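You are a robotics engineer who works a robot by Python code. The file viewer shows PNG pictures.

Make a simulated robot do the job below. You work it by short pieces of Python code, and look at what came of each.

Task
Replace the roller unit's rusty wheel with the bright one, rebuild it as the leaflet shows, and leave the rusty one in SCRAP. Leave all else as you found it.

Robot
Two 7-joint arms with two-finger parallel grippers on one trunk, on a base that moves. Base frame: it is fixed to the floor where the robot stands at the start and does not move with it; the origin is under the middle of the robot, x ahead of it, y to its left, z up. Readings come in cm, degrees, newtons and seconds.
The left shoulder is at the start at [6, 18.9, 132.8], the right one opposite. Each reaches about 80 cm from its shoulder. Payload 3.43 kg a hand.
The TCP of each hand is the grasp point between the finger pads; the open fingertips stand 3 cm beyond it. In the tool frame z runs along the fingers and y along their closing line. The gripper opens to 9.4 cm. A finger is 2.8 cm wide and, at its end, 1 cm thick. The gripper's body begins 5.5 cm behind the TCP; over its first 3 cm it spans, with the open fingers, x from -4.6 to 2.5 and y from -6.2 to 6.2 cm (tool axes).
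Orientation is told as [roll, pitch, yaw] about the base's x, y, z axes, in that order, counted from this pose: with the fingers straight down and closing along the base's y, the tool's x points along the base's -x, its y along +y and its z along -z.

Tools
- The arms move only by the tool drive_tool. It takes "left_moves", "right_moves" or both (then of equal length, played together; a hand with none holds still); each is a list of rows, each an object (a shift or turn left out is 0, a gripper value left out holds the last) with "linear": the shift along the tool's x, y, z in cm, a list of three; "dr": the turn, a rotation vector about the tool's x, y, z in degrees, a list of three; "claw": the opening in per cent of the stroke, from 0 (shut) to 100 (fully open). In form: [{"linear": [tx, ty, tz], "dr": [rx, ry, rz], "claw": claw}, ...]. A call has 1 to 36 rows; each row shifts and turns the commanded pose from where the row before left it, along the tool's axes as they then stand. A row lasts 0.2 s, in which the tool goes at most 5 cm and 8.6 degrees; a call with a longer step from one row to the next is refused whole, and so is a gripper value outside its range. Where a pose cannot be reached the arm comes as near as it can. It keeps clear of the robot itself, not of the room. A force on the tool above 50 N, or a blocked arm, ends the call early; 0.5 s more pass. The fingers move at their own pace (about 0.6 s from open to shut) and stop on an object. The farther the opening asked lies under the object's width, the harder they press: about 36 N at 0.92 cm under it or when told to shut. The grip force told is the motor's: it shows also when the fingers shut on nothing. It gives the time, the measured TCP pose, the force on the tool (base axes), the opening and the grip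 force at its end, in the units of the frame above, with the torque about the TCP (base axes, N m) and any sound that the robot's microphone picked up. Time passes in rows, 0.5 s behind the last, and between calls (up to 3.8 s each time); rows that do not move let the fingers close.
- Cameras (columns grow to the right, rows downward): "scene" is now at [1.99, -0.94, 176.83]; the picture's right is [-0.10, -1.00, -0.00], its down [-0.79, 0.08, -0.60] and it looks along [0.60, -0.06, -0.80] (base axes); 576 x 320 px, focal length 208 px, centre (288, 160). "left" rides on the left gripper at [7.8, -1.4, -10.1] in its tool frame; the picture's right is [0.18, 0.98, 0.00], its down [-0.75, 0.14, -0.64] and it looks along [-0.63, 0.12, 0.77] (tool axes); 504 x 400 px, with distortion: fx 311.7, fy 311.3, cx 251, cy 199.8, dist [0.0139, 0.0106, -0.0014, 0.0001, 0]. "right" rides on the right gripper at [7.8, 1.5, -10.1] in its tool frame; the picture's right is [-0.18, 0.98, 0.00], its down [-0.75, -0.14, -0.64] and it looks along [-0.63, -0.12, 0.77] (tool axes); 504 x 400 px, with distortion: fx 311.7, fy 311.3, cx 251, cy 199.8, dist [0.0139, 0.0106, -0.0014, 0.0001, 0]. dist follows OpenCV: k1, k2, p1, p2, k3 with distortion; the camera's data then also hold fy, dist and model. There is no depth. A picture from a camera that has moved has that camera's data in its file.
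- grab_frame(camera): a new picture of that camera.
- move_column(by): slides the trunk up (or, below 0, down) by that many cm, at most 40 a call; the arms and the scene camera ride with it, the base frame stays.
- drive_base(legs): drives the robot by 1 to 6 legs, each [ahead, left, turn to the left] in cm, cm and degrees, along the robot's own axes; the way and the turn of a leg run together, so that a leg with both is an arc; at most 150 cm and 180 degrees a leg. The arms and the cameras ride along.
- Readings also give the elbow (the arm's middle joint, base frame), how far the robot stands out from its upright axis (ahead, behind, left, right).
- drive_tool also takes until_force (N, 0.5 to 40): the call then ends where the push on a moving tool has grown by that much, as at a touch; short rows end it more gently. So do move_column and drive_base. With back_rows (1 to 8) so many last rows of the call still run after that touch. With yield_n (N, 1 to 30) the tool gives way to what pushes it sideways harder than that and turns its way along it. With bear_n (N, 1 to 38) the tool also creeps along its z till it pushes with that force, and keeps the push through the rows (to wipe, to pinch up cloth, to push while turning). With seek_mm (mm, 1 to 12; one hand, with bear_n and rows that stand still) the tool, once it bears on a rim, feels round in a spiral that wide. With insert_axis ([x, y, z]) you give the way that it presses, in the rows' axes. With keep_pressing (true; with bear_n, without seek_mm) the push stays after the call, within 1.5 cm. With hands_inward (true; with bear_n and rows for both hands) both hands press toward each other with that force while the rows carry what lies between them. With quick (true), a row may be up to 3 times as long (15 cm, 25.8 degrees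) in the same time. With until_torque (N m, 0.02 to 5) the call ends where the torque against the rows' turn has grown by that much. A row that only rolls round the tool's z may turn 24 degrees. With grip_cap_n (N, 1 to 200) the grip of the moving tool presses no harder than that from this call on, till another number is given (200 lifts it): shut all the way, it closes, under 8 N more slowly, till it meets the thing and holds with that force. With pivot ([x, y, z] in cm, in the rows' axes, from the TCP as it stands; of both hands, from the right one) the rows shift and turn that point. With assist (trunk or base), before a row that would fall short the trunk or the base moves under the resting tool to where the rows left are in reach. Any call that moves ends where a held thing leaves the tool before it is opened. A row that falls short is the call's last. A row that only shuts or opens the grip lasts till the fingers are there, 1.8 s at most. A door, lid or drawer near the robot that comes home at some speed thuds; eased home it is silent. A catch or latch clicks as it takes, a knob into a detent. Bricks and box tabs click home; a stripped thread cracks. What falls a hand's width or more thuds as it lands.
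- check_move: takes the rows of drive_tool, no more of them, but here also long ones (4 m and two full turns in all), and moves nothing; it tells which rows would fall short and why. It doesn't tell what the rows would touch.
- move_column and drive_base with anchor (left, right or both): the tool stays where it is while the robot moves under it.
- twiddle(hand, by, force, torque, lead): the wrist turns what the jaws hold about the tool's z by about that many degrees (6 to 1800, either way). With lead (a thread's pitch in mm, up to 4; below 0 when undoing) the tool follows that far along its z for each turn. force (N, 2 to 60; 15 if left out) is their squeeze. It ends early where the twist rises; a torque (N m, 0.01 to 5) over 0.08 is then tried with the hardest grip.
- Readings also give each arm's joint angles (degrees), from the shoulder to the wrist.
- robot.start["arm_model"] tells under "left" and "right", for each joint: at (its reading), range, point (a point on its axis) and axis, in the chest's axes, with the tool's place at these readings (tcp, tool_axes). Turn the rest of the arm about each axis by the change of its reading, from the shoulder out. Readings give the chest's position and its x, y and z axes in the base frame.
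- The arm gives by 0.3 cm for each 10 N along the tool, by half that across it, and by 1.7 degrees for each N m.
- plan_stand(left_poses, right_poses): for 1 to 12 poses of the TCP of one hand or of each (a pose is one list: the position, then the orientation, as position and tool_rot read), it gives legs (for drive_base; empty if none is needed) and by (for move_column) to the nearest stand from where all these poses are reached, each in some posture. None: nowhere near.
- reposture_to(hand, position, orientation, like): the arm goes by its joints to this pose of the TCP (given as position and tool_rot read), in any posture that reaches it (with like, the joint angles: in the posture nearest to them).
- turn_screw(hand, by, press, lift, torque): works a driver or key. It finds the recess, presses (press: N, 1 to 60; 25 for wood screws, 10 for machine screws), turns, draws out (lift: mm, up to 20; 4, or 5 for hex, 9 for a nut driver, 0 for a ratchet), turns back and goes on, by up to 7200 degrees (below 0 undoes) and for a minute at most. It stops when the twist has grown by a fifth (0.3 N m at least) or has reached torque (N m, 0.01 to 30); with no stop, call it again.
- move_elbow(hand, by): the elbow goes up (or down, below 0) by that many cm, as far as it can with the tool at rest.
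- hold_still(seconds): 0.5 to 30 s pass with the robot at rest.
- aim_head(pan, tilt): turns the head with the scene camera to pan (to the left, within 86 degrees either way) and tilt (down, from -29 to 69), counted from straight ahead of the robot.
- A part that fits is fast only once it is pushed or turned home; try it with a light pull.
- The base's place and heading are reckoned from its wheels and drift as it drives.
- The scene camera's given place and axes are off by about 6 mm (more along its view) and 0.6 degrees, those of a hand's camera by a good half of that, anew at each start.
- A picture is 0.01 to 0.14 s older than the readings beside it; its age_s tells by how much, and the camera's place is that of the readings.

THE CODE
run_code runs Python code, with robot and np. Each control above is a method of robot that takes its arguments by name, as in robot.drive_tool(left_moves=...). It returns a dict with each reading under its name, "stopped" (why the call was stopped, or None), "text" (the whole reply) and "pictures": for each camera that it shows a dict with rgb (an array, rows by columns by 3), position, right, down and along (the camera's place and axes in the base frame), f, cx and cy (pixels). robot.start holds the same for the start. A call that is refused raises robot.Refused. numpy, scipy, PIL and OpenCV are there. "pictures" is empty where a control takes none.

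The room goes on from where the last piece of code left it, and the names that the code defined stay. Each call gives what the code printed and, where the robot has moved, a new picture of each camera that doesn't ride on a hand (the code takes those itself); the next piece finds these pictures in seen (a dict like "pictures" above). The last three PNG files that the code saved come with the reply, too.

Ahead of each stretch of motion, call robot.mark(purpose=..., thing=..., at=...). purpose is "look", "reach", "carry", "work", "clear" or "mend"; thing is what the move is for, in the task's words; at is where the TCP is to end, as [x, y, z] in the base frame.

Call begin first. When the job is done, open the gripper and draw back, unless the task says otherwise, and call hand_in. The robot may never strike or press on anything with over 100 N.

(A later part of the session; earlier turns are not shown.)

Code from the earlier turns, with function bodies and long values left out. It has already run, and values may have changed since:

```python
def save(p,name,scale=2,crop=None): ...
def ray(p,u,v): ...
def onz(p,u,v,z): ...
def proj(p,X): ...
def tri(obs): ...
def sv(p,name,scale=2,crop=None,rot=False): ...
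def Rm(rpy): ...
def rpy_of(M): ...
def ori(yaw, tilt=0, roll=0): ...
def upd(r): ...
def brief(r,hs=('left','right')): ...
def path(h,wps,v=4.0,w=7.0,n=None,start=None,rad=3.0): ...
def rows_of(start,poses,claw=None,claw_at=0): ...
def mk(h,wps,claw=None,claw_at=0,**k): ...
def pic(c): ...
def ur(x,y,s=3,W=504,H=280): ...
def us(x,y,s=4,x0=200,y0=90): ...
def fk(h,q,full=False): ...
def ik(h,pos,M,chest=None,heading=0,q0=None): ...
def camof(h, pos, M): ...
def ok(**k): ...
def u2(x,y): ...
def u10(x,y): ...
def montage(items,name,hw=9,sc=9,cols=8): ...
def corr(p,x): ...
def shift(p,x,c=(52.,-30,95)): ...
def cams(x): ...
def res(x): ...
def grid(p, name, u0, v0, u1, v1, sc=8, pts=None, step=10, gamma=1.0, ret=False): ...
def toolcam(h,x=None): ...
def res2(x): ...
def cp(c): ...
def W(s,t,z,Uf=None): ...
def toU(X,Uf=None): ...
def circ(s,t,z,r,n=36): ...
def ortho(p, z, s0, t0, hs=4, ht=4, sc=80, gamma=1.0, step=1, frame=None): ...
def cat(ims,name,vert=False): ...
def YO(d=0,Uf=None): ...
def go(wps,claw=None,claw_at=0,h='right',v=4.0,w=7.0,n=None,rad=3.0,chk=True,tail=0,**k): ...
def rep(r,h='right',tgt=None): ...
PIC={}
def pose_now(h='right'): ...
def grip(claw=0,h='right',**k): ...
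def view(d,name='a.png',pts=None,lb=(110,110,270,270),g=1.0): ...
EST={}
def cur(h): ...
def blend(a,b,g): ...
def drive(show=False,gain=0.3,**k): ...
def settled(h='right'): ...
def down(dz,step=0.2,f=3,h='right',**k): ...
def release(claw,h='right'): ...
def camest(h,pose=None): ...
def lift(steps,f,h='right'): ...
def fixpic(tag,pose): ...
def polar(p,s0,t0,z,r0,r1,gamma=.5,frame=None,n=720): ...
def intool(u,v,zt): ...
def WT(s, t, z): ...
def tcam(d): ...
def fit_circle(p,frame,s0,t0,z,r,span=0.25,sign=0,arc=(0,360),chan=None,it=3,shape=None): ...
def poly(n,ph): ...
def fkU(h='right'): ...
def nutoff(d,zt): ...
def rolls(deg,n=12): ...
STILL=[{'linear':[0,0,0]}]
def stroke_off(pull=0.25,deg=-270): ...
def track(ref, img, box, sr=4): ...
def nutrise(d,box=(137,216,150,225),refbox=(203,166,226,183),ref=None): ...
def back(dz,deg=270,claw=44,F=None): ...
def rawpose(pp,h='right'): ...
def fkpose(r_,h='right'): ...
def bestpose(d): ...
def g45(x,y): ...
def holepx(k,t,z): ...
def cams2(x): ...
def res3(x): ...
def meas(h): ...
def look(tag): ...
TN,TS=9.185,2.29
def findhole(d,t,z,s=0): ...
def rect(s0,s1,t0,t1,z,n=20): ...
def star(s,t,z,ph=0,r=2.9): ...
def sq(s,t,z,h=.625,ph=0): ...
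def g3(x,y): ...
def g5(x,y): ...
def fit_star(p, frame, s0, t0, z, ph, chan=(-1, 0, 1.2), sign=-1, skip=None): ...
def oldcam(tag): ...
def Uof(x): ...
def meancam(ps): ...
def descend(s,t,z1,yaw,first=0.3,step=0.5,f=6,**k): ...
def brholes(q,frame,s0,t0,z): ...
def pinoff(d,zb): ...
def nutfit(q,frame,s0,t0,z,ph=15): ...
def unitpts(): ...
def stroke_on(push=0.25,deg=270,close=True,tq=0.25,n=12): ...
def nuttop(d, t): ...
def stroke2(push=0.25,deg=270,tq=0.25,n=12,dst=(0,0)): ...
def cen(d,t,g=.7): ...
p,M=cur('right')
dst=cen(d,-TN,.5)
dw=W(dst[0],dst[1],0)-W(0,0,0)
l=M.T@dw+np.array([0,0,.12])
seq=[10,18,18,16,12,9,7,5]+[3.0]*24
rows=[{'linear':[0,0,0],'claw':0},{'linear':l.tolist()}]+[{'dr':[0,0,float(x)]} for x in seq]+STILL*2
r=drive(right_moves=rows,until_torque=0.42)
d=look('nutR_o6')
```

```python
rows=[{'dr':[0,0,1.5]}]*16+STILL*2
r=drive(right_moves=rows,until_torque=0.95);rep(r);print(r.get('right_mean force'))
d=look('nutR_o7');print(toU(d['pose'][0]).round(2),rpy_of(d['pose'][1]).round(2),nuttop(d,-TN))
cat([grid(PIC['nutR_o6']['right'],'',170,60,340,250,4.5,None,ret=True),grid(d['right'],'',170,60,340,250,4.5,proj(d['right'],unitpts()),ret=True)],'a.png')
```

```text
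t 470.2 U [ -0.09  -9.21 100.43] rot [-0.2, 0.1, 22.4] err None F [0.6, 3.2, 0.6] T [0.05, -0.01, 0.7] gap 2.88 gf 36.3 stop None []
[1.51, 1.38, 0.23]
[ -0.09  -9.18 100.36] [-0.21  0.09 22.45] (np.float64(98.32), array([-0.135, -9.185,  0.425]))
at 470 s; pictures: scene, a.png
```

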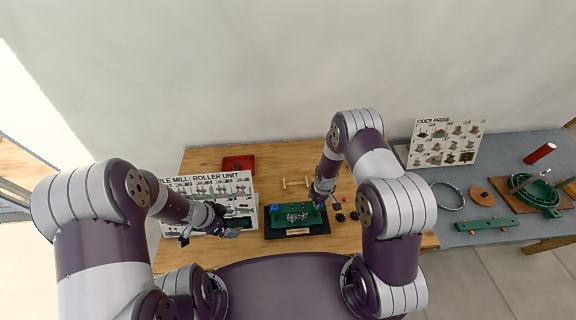

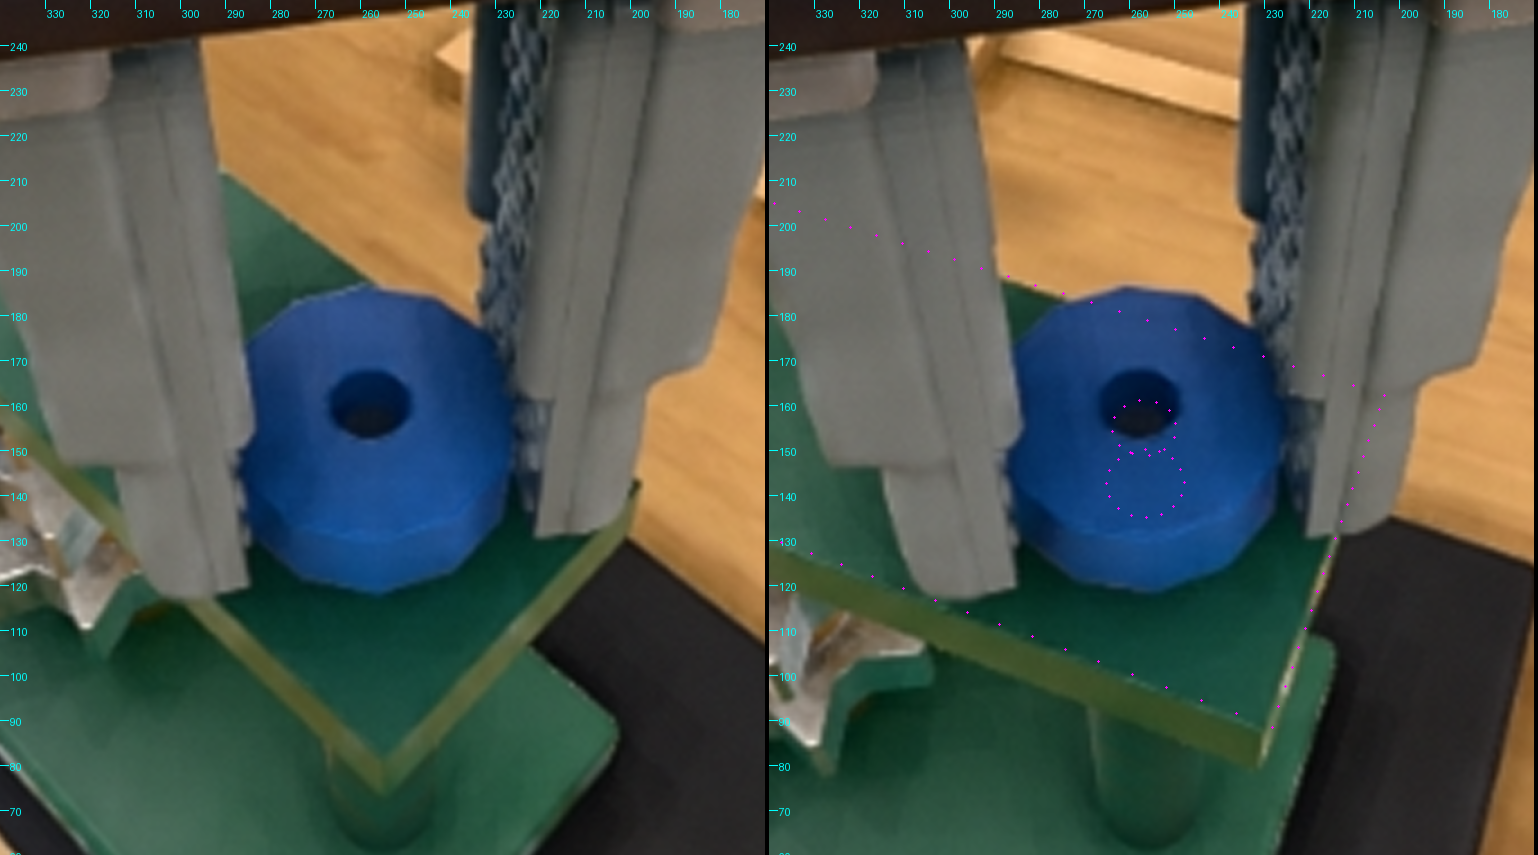

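```python
robot.mark(purpose='clear',thing='right blue nut',at=W(0,-TN,103.5).tolist())
release(48)
robot.mark(purpose='reach',thing='right black gear',at=W(-1.09,-20.81,85.45).tolist())
p,M=cur('right');u=toU(p)
go([(W(u[0],u[1],104.2),M),(W(-1.09,-20.75,103.0),YO(-15)),(W(-1.09,-20.75,88.3),YO(-7.5))],claw=70,claw_at=2,v=4.0,rad=3.0)
d=look('gearR_pick');print(toU(d['pose'][0]).round(2),rpy_of(d['pose'][1]).round(2))
print(fit_circle(d['right'],W,-1.09,-20.81,83.75,1.05,span=.25,it=4))
a=grid(d['right'],'',170,40,340,250,4.5,None,ret=True,gamma=.6);b=ortho(d['right'],83.75,-1.09,-20.8,4,4,100,gamma=.6);cat([a,b],'a.png')
b=grid(d['left'],'b.png',110,110,270,270,5,proj(d['left'],unitpts()))
```

```text
t 470.8 U [ -0.1   -9.2  100.45] rot [-0.1, 0.1, 20.9] err None F [0.3, 0.3, 0.5] T [-0.02, -0.01, 0.01] gap 4.49 gf 0.0 stop None []
t 474.1 U [ -0.97 -20.69  88.08] rot [0.3, -0.2, 73.5] err [ 0.12  0.06 -0.22] F [-0.8, 0.4, -0.1] T [-0.04, 0.0, 0.0] gap 6.61 gf 0.1 stop None []
[ -0.95 -20.79  88.19] [ 0.25 -0.18 73.49]
(array([ -1.096, -20.816,   1.042]), np.float64(0.009))
at 474 s; pictures: scene, a.png, b.png
```

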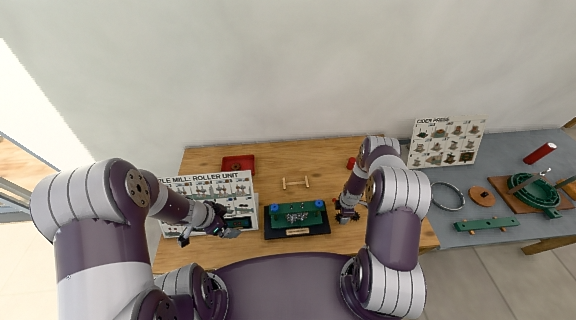

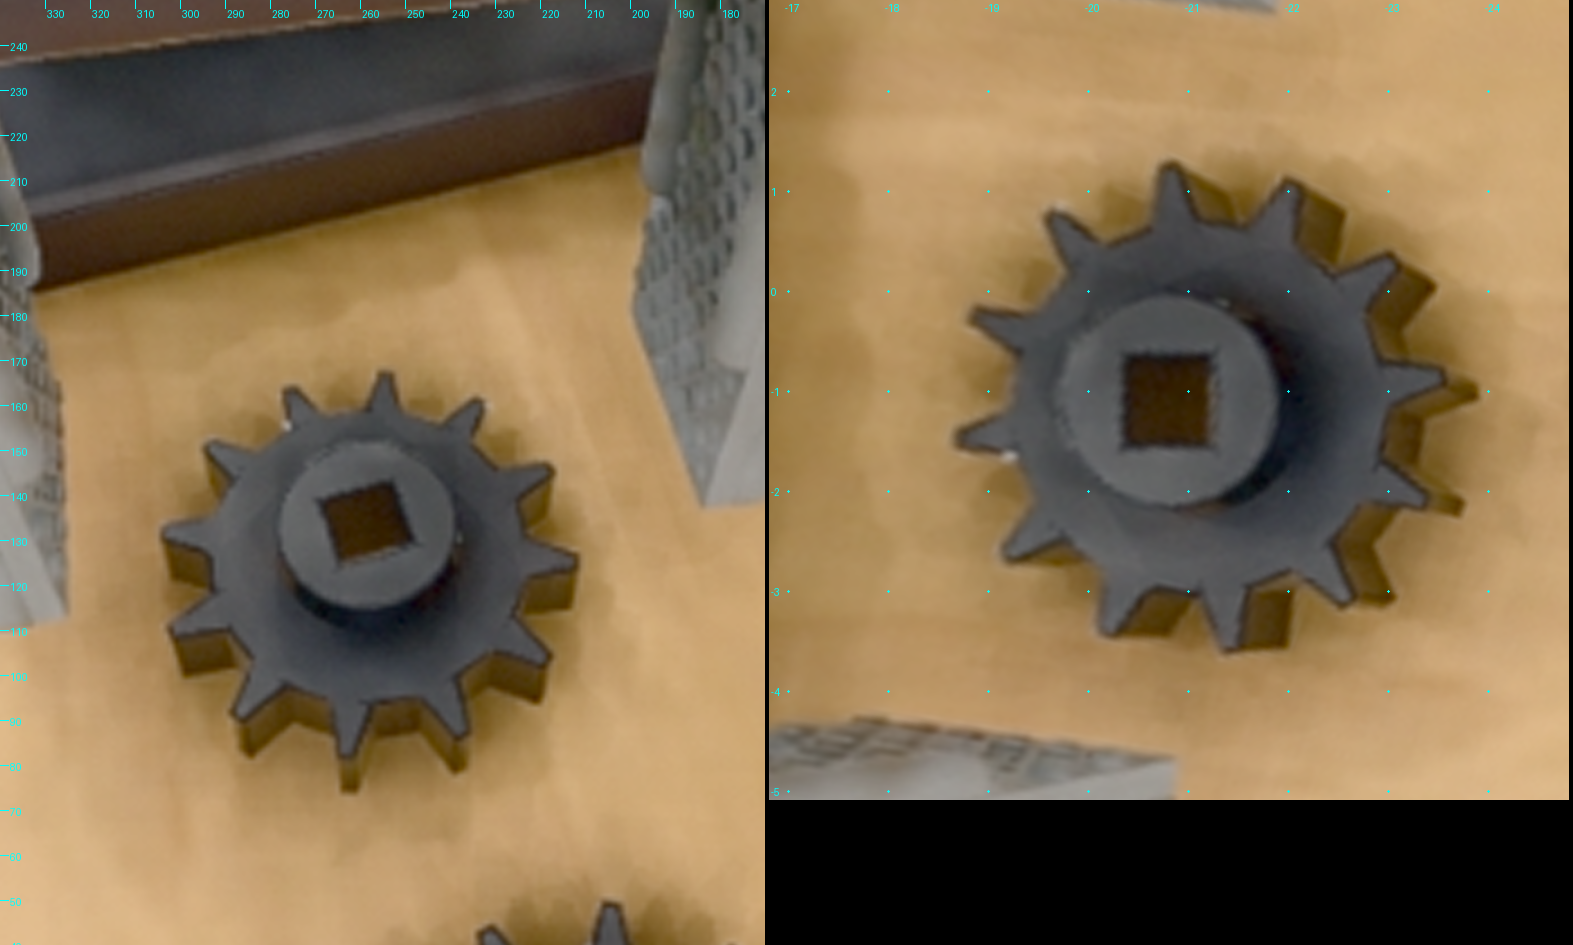

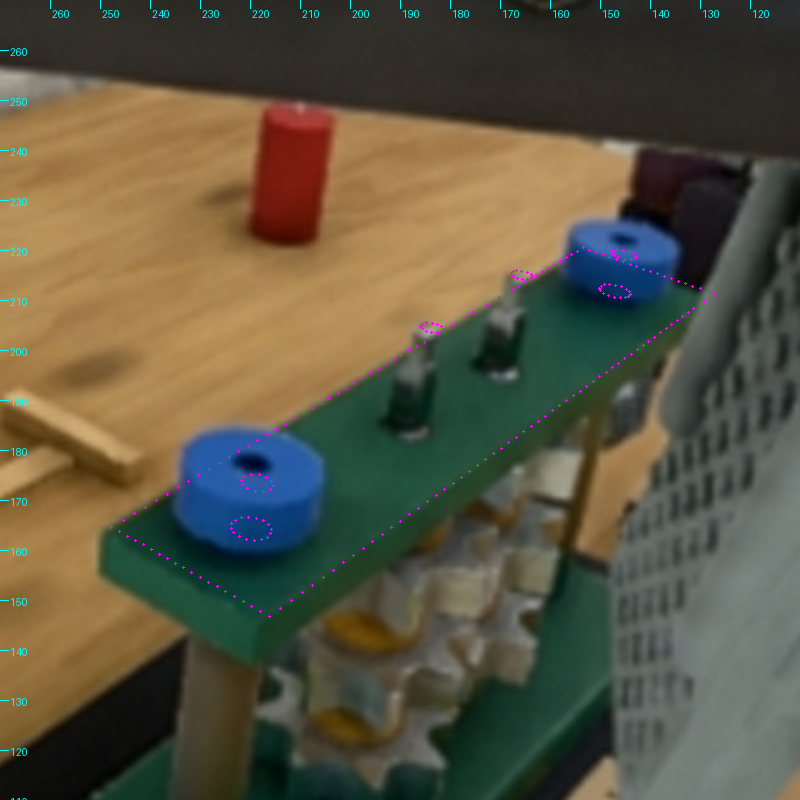

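```python
EST['right']=blend(cur('right'),d['pose'],.8)
descend(-1.096,-20.816,85.45,YO(-7.5),first=.6,step=.5,f=6)
grip(0)
d=look('gearR_g2');print(toU(d['pose'][0]).round(2),rpy_of(d['pose'][1]).round(2))
for k in ['gearR_g2','gearR_grip','gearR_up','gearR_set']:
    print(k,toU(PIC[k]['pose'][0]).round(2),[(z,fit_circle(tcam(PIC[k]),WT,0,0,z,1.05,span=.25,it=4)) for z in (1.7,)])
cat([grid(d['right'],'',170,60,340,250,4.5,None,ret=True,gamma=.6),grid(PIC['gearR_grip']['right'],'',170,60,340,250,4.5,None,ret=True,gamma=.6)],'a.png')
```

```text
t 475.7 U [ -1.13 -20.81  85.43] rot [-0.2, -0.2, 73.5] err [-0.03  0.01 -0.02] F [0.1, -0.4, -0.1] T [0.04, 0.02, 0.01] gap 6.61 gf 0.0 stop None []
  est U [ -1.12 -20.83  85.43] rpy [-0.07 -0.06 73.38] | meas [ -1.17 -20.85  85.38] [-0.22 -0.21 73.51]
t 476.8 U [ -1.17 -20.83  85.44] rot [-0.2, 0.1, 73.1] err None F [-0.4, 0.3, 0.4] T [-0.01, 0.0, -0.03] gap 4.94 gf 36.3 stop None []
[ -1.2  -20.91  85.4 ] [-0.23  0.06 73.16]
gearR_g2 [ -1.2  -20.91  85.4 ] [(1.7, (array([0.005, 0.181, 1.092]), np.float64(0.017)))]
gearR_grip [ -0.3   -2.1  100.05] [(1.7, (array([-0.029,  0.143,  1.041]), np.float64(0.01)))]
gearR_up [ -0.29  -2.1  103.69] [(1.7, (array([-0.037,  0.204,  1.088]), np.float64(0.014)))]
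gearR_set [ -1.21 -20.77  85.48] [(1.7, (array([-0.015,  0.209,  1.081]), np.float64(0.017)))]
at 477 s; pictures: scene, a.png
```

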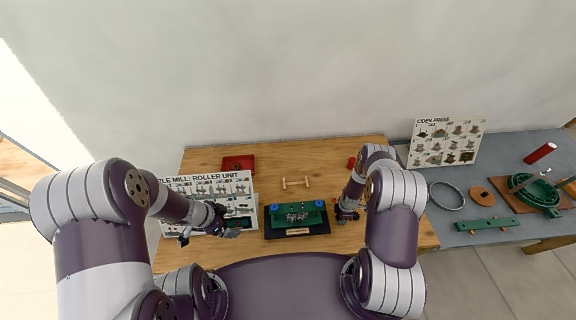

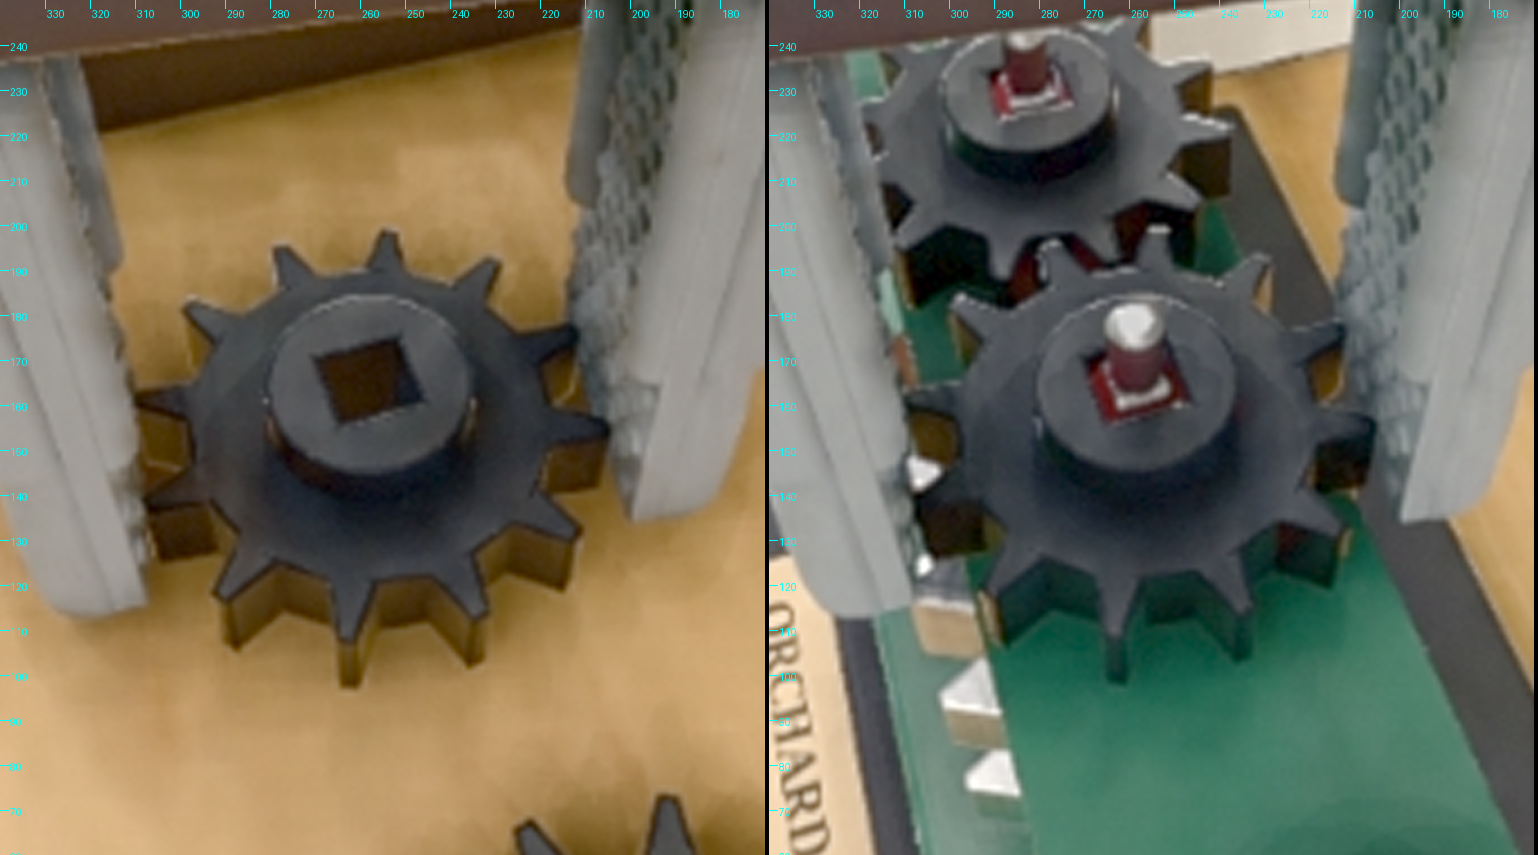

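```python
def sqfit(q,frame,s0,t0,z,ph0,r=.64,sign=1,chan=[0,0,1],rng=8):
    out=[]
    for ph in np.arange(ph0-rng,ph0+rng+.1,1.):
        x,e=fit_circle(q,frame,s0,t0,z,r,span=.2,sign=sign,chan=chan,it=3,shape=poly(4,ph));out.append((e,ph,x))
    out.sort(key=lambda a:a[0]);return out[:3]
print(sqfit(tcam(d),WT,0,.14,1.66,52.5))
print(sqfit(PIC['gearR_pick']['right'],W,-1.09,-20.81,83.75,45))
robot.mark(purpose='carry',thing='right black gear',at=W(0,-TS,100.05).tolist())
p,M=cur('right');u=toU(p)
go([(W(u[0],u[1],104.6),YO(-7.5)),(W(-0.02,-TS-0.25,104.6),YO(-7.5)),(W(-0.02,-TS-0.2,103.3),YO(-7.5))],v=4.0,rad=2.0)
d=look('gearR_over');print(toU(d['pose'][0]).round(2),rpy_of(d['pose'][1]).round(2))
print(sqfit(tcam(d),WT,0,.14,1.66,52.5))
view(d,'a.png',unitpts(),g=.7)
```

```text
[(np.float64(0.015), np.float64(53.5), array([-0.021,  0.138,  0.649])), (np.float64(0.015), np.float64(55.5), array([-0.019,  0.143,  0.652])), (np.float64(0.015), np.float64(56.5), array([-0.019,  0.144,  0.651]))]
[(np.float64(0.012), np.float64(43.0), array([ -1.094, -20.785,   0.661])), (np.float64(0.014), np.float64(44.0), array([ -1.096, -20.783,   0.662])), (np.float64(0.014), np.float64(45.0), array([ -1.095, -20.786,   0.664]))]
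t 479.7 U [ -0.08  -2.48 103.22] rot [-0.3, 0.2, 73.1] err [-0.06  0.01 -0.08] F [0.6, 0.3, -1.0] T [0.02, 0.02, -0.01] gap 4.94 gf 35.8 stop None []
[ -0.07  -2.5  103.18] [-0.31  0.14 73.11]
[(np.float64(0.014), np.float64(50.5), array([-0.021,  0.138,  0.638])), (np.float64(0.014), np.float64(52.5), array([-0.015,  0.141,  0.639])), (np.float64(0.014), np.float64(56.5), array([-0.004,  0.148,  0.637]))]
at 480 s; pictures: scene, a.png
```

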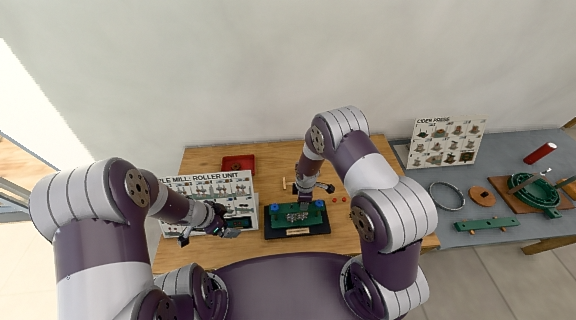

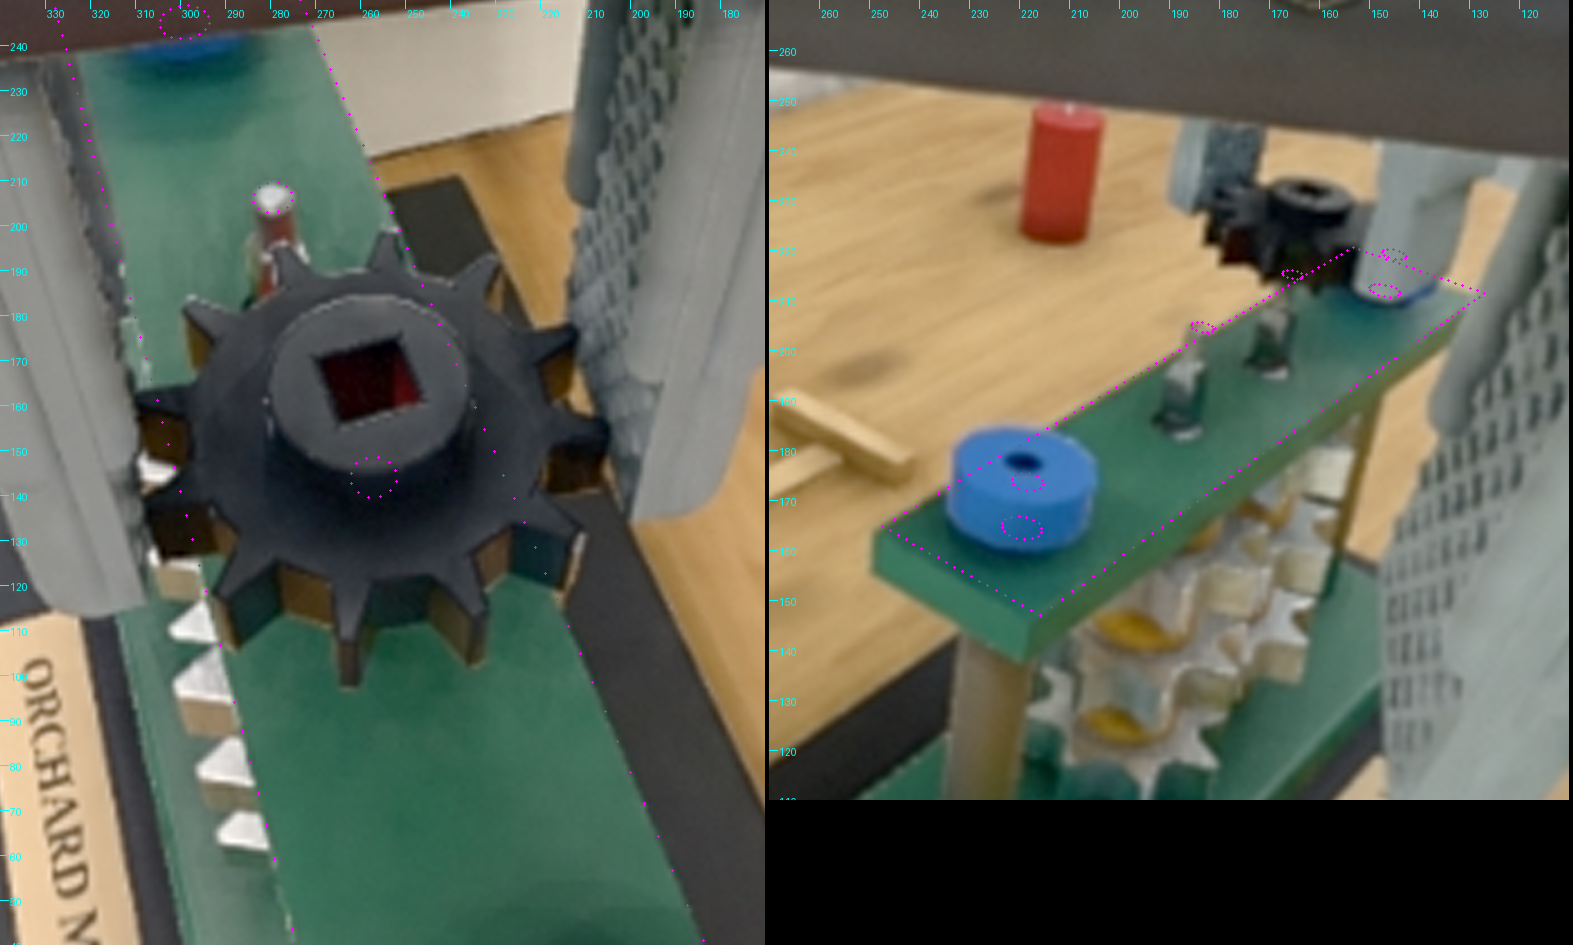

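```python
EST['right']=blend(cur('right'),d['pose'],.8)
descend(0.0,-TS-0.14,99.8,YO(-7.5),first=.25,step=.25,f=6)
d=look('gearR_in');print(toU(d['pose'][0]).round(2),rpy_of(d['pose'][1]).round(2))
view(d,'a.png',unitpts(),g=.7)
```

```text
t 482.8 U [ 0.1  -2.3  99.96] rot [0.3, 0.2, 73.5] err [0.1  0.13 0.16] F [-0.2, -0.2, -0.5] T [-0.03, 0.02, -0.02] gap 4.94 gf 35.3 stop None []
  est U [ 0.01 -2.4  99.84] rpy [ 0.07  0.06 73.4 ] | meas [ 0.04 -2.32 99.95] [ 0.25  0.21 73.57]
[ 0.04 -2.32 99.95] [ 0.25  0.21 73.57]
at 483 s; pictures: scene, a.png
```

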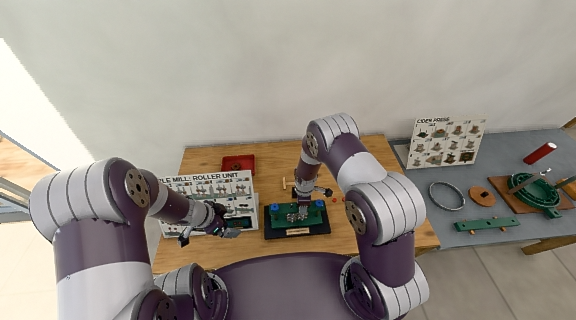

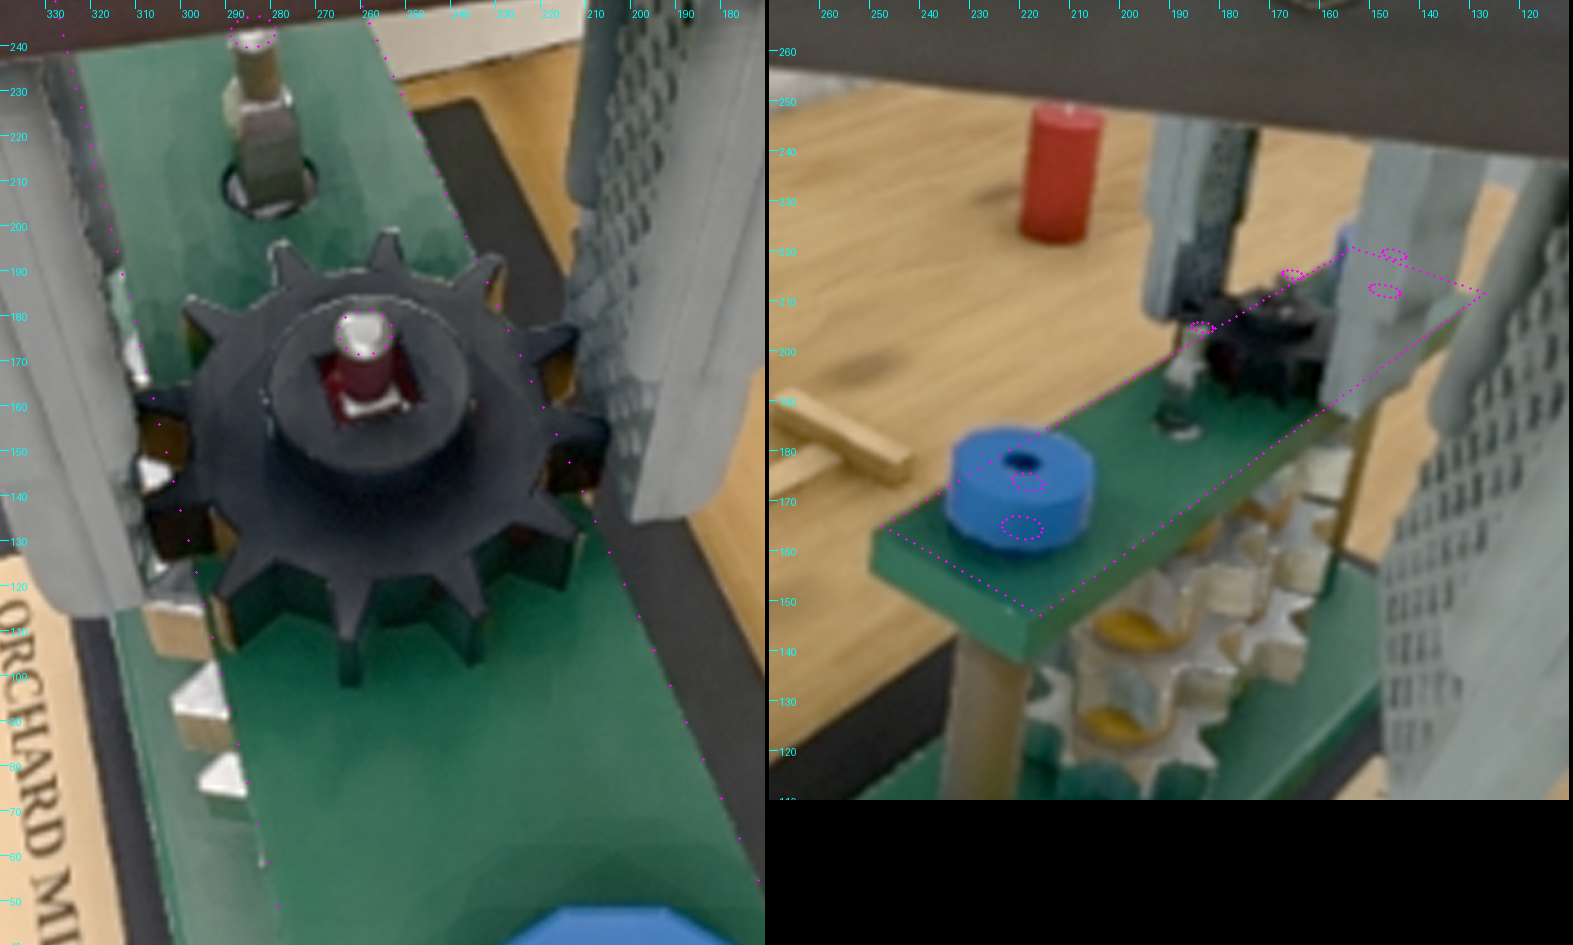

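```python
down(0.35,step=.12,f=3)
d=look('gearR_in2')
robot.mark(purpose='clear',thing='right black gear',at=W(0,-TS,104).tolist())
release(70)
d=look('gearR_rel2');print(toU(d['pose'][0]).round(2))
cat([grid(d['right'],'',170,60,340,250,4.5,None,ret=True,gamma=.6),grid(PIC['gearR_grip']['right'],'',170,60,340,250,4.5,None,ret=True,gamma=.6)],'b.png')
robot.mark(purpose='reach',thing='left black gear',at=W(-0.8,-27.86,85.45).tolist())
p,M=cur('right');u=toU(p)
go([(W(u[0],u[1],104.3),YO(-7.5)),(W(-0.6,-21,103.6),YO(-7.5)),(W(-0.85,-27.8,96),YO(-7.5)),(W(-0.85,-27.8,88.3),YO(-7.5))],v=4.0,rad=2.5)
d=look('gearL_pick');print(toU(d['pose'][0]).round(2),rpy_of(d['pose'][1]).round(2))
print(fit_circle(d['right'],W,-0.8,-27.86,83.75,1.05,span=.25,it=4),sqfit(d['right'],W,-0.8,-27.86,83.75,45))
a=grid(d['left'],'',110,110,270,270,5,None,ret=True,gamma=.7);b=ortho(d['right'],83.75,-0.8,-27.86,4,4,100,gamma=.6);cat([a,b],'a.png')
```

```text
t 483.8 U [ 0.1  -2.3  99.94] rot [0.2, 0.1, 73.5] err None F [-0.1, -1.0, -0.5] T [0.01, -0.05, -0.03] gap 4.94 gf 36.2 stop stopped in row 2 (right hand): the force on the tool changed by as much as was asked; the commanded pose now lies on the row's line, as far along as the tool got ["stopped in row 2 (right hand): the force on the tool changed by as much as was asked; the commanded pose now lies on the row's line, as far along as the tool got"]
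  est U [ 0.05 -2.32 99.94] rpy [ 0.17  0.16 73.57] | meas [ 0.05 -2.32 99.94] [ 0.17  0.16 73.57]
t 485.0 U [-0.1  -2.35 99.91] rot [0.3, 0.2, 73.5] err None F [-0.3, -0.7, -0.4] T [0.02, 0.01, -0.05] gap 6.54 gf 0.1 stop None []
[-0.1  -2.42 99.86]
t 488.7 U [ -0.69 -27.72  88.39] rot [-0.2, -0.4, 73.0] err [0.16 0.08 0.09] F [0.4, -0.4, -0.1] T [-0.02, 0.01, -0.02] gap 6.54 gf 0.1 stop None []
[ -0.77 -27.73  88.32] [-0.18 -0.4  73.11]
(array([ -0.805, -27.746,   1.043]), np.float64(0.009)) [(np.float64(0.011), np.float64(45.0), array([ -0.801, -27.742,   0.685])), (np.float64(0.014), np.float64(43.0), array([ -0.8  , -27.738,   0.684])), (np.float64(0.014), np.float64(44.0), array([ -0.8  , -27.74 ,   0.686]))]
at 489 s; pictures: scene, b.png, a.png
```

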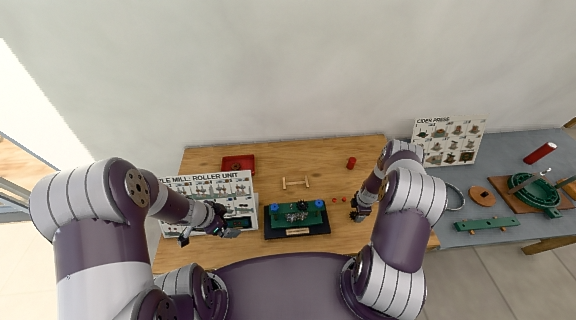

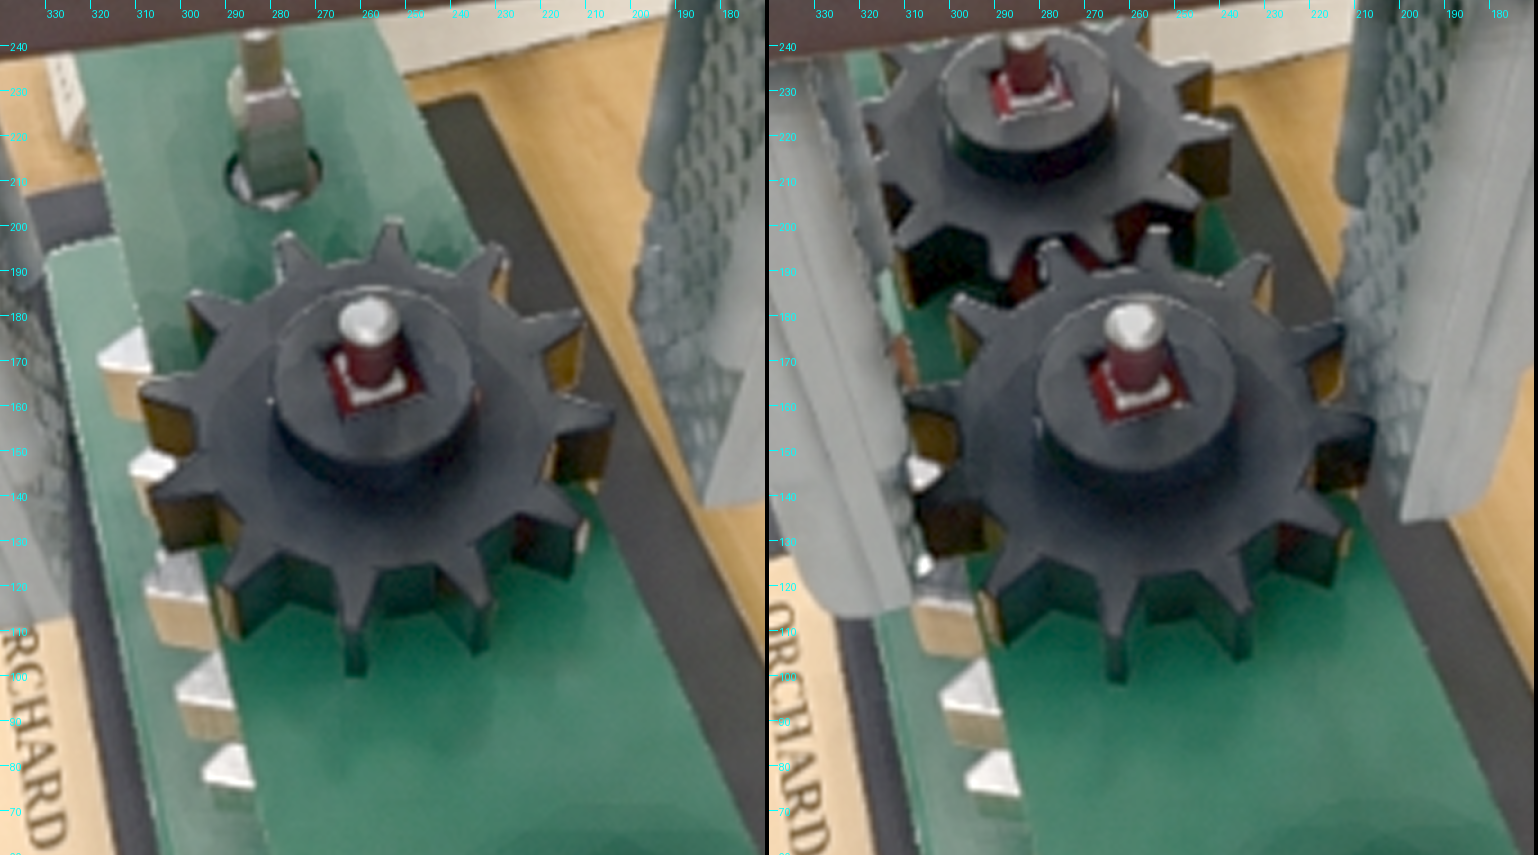

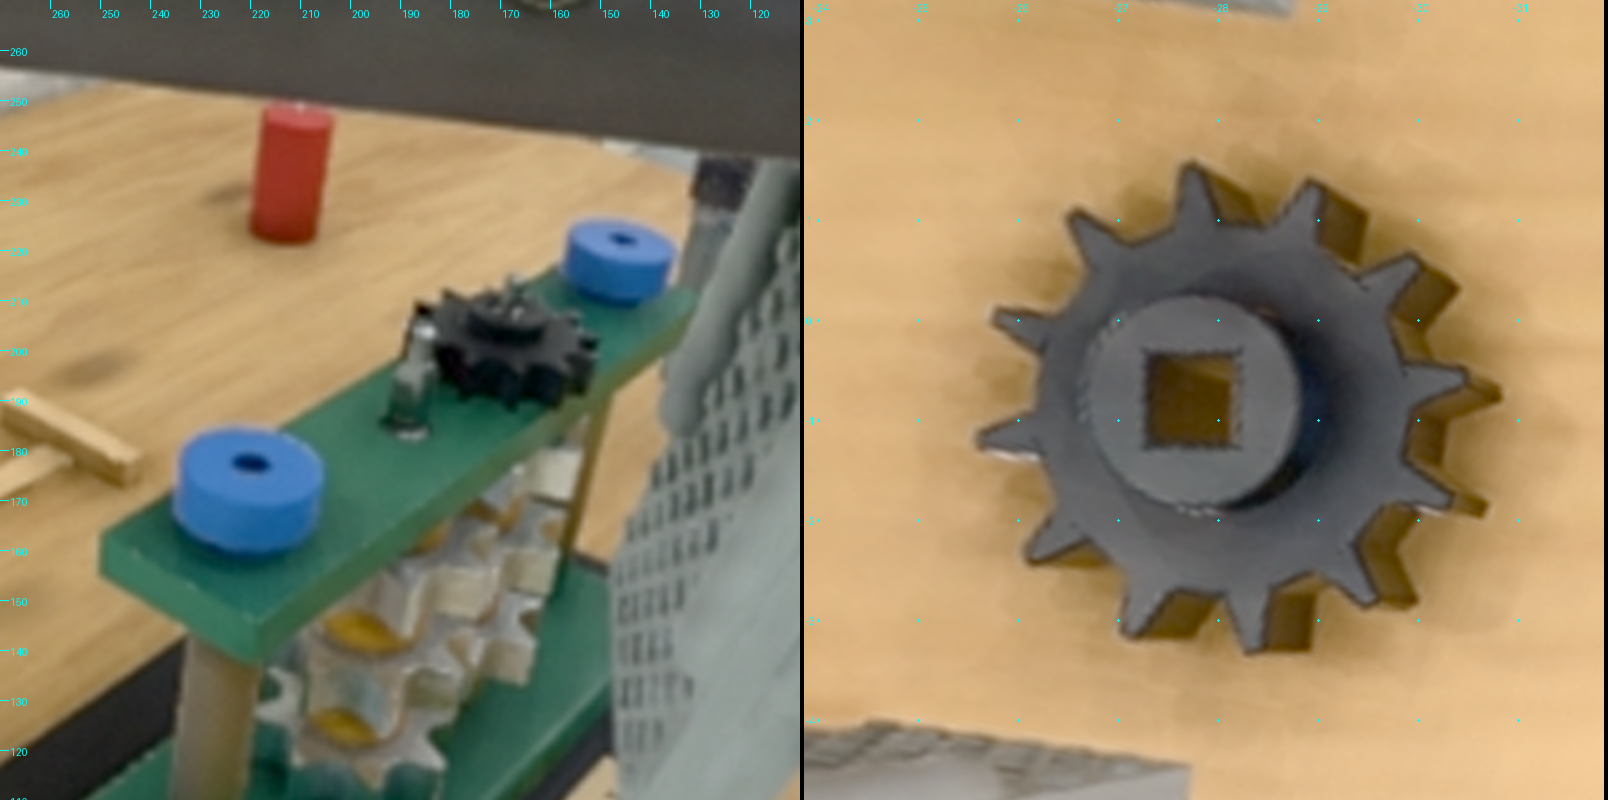

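```python
EST['right']=blend(cur('right'),d['pose'],.8)
descend(-0.805,-27.76,85.45,YO(-7.5),first=.6,step=.5,f=6)
grip(0)
d=look('gearL_g2');print(toU(d['pose'][0]).round(2),rpy_of(d['pose'][1]).round(2))
o=sqfit(tcam(d),WT,0,.05,1.68,52.5);print(o);off=o[0][2][:2]
print('orig',sqfit(tcam(PIC['gearL_up']),WT,0,.05,1.68,52.5))
cat([grid(d['right'],'',170,60,340,250,4.5,None,ret=True,gamma=.6),grid(PIC['gearL_grip']['right'],'',170,60,340,250,4.5,None,ret=True,gamma=.6)],'b.png')
assert 4.8<d['r']['right_finger_gap']<5.05 and np.abs(off).max()<.4
a_=np.radians(-7.5);offU=np.array([off[0]*np.cos(a_)-off[1]*np.sin(a_),off[0]*np.sin(a_)+off[1]*np.cos(a_)]);print(offU)
robot.mark(purpose='carry',thing='left black gear',at=W(-offU[0],TS-offU[1],100.0).tolist())
p,M=cur('right');u=toU(p)
go([(W(u[0],u[1],96),YO(-7.5)),(W(-0.5,-20,104.7),YO(-7.5)),(W(-offU[0],TS-offU[1]-0.08,104.7),YO(-7.5)),(W(-offU[0],TS-offU[1]-0.05,103.3),YO(-7.5))],v=4.0,rad=2.0)
d=look('gearL_over');print(toU(d['pose'][0]).round(2),rpy_of(d['pose'][1]).round(2))
print(sqfit(tcam(d),WT,0,.05,1.68,52.5))
view(d,'a.png',unitpts(),g=.7)
```

```text
t 490.3 U [ -0.69 -27.82  85.37] rot [-0.2, 0.1, 73.1] err [ 0.11 -0.06 -0.08] F [-0.2, 0.7, -0.1] T [0.03, 0.0, 0.02] gap 6.54 gf 0.0 stop None []
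  est U [ -0.8  -27.77  85.42] rpy [-0.05  0.04 73.26] | meas [ -0.8  -27.8   85.35] [-0.18  0.13 73.12]
t 491.2 U [ -0.69 -27.81  85.38] rot [-0.1, 0.1, 73.1] err None F [0.0, 0.6, -0.6] T [-0.01, 0.0, -0.02] gap 4.98 gf 36.3 stop None []
[ -0.81 -27.8   85.36] [-0.1   0.13 73.12]
[(np.float64(0.017), np.float64(48.5), array([-0.028,  0.074,  0.649])), (np.float64(0.017), np.float64(49.5), array([-0.029,  0.074,  0.65 ])), (np.float64(0.017), np.float64(51.5), array([-0.024,  0.074,  0.653]))]
orig [(np.float64(0.016), np.float64(56.5), array([-0.026,  0.199,  0.629])), (np.float64(0.016), np.float64(57.5), array([-0.026,  0.204,  0.633])), (np.float64(0.017), np.float64(54.5), array([-0.027,  0.196,  0.635]))]
[-0.01810152  0.07702165]
t 494.9 U [ -0.15   2.26 103.31] rot [0.0, 0.0, 73.5] err [-0.17  0.1   0.01] F [0.0, 0.0, -0.7] T [0.03, 0.0, -0.01] gap 4.98 gf 35.6 stop None []
[ -0.13   2.3  103.26] [ 0.01  0.02 73.55]
[(np.float64(0.014), np.float64(51.5), array([-0.004,  0.079,  0.638])), (np.float64(0.014), np.float64(52.5), array([-0.003,  0.079,  0.636])), (np.float64(0.014), np.float64(54.5), array([-0.006,  0.078,  0.638]))]
at 495 s; pictures: scene, b.png, a.png
```

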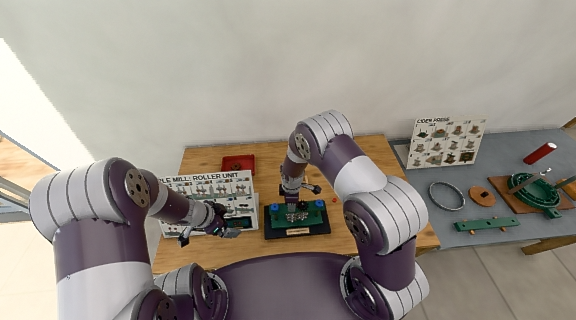

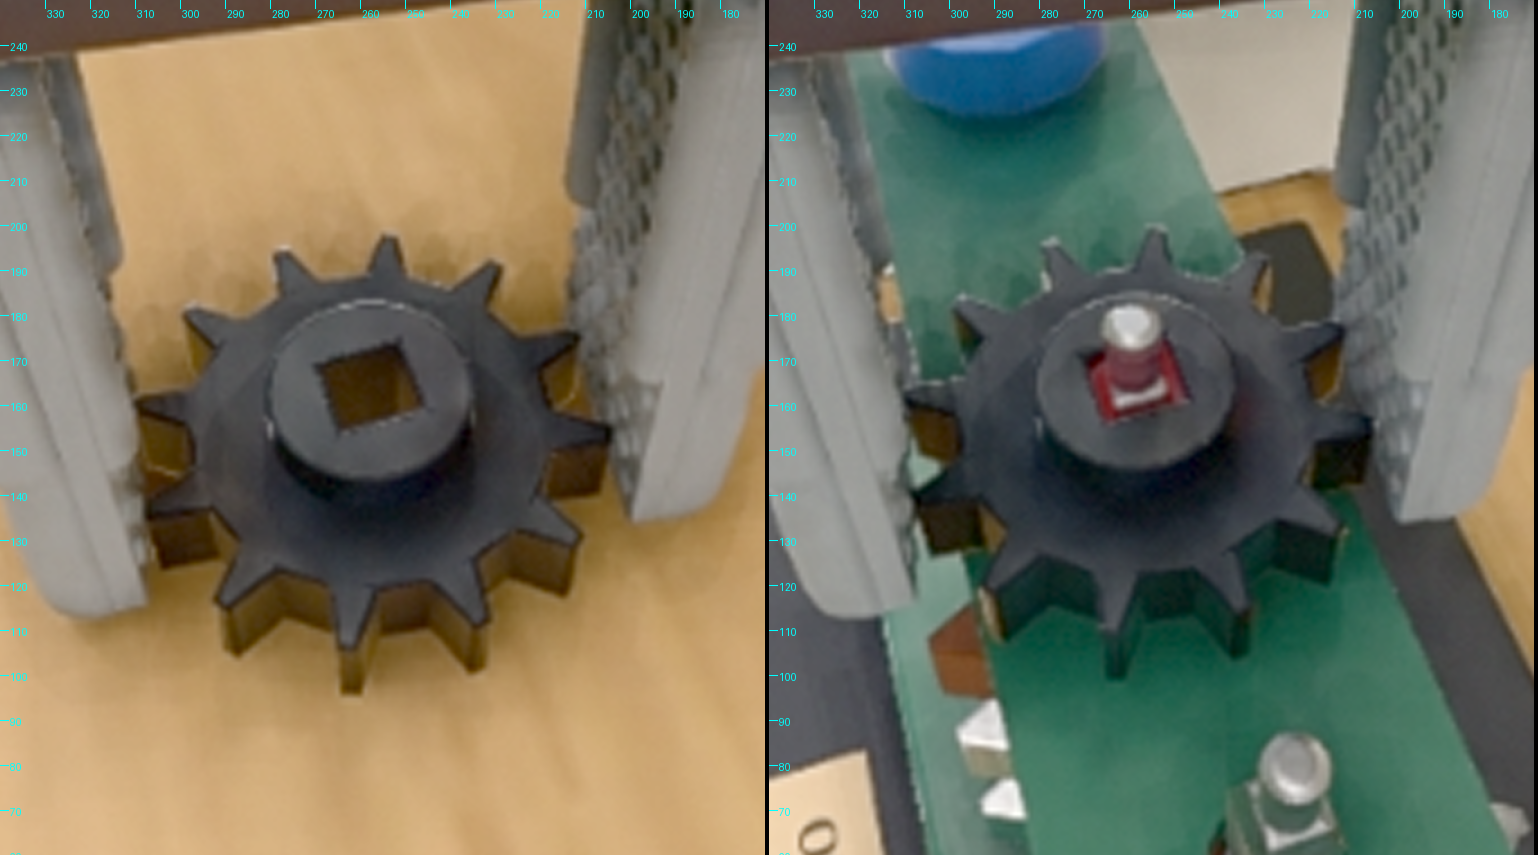

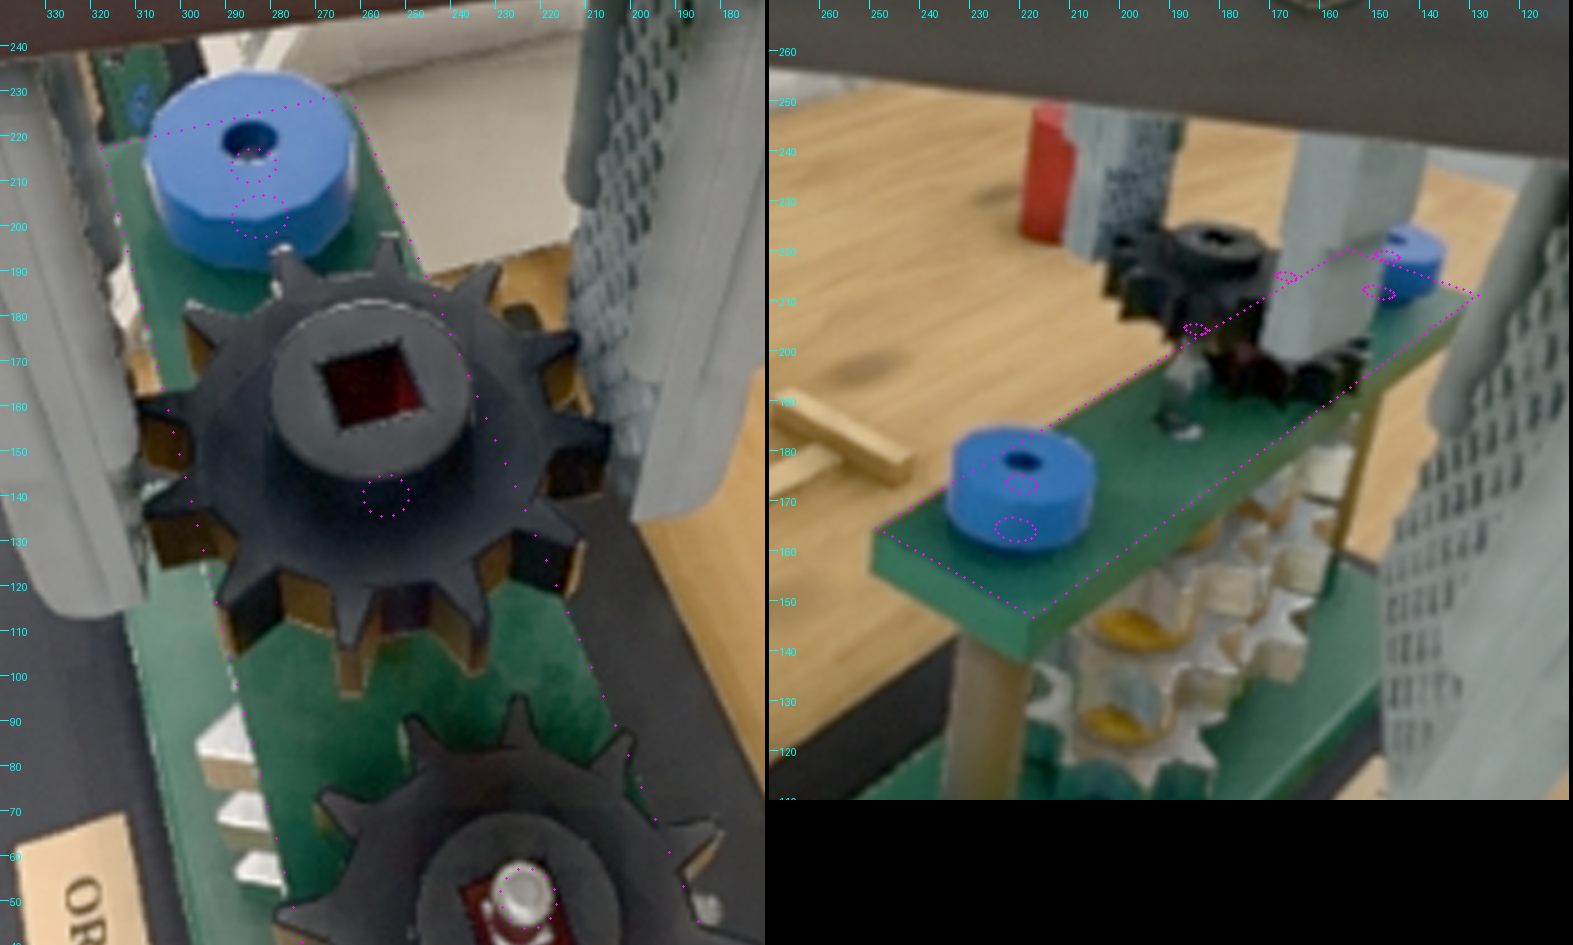

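```python
EST['right']=blend(cur('right'),d['pose'],.8)
descend(0.0,TS-0.09,99.6,YO(-7.5),first=.25,step=.22,f=5)
d=look('gearL_in');print(toU(d['pose'][0]).round(2),rpy_of(d['pose'][1]).round(2))
view(d,'a.png',unitpts(),g=.7)
```

```text
t 496.4 U [ -0.04   2.06 102.61] rot [0.1, 0.1, 73.1] err [-0.04 -0.14  3.01] F [-0.2, 0.1, -0.8] T [0.01, -0.01, -0.01] gap 4.98 gf 36.2 stop stopped in row 5 (right hand): the force on the tool changed by as much as was asked; the commanded pose now lies on the row's line, as far along as the tool got ["stopped in row 5 (right hand): the force on the tool changed by as much as was asked; the commanded pose now lies on the row's line, as far along as the tool got"]
  est U [ -0.12   2.08 102.61] rpy [ 0.06  0.12 73.07] | meas [ -0.12   2.08 102.61] [ 0.06  0.12 73.07]
[ -0.12   2.08 102.61] [ 0.06  0.12 73.07]
at 496 s; pictures: scene, a.png
```

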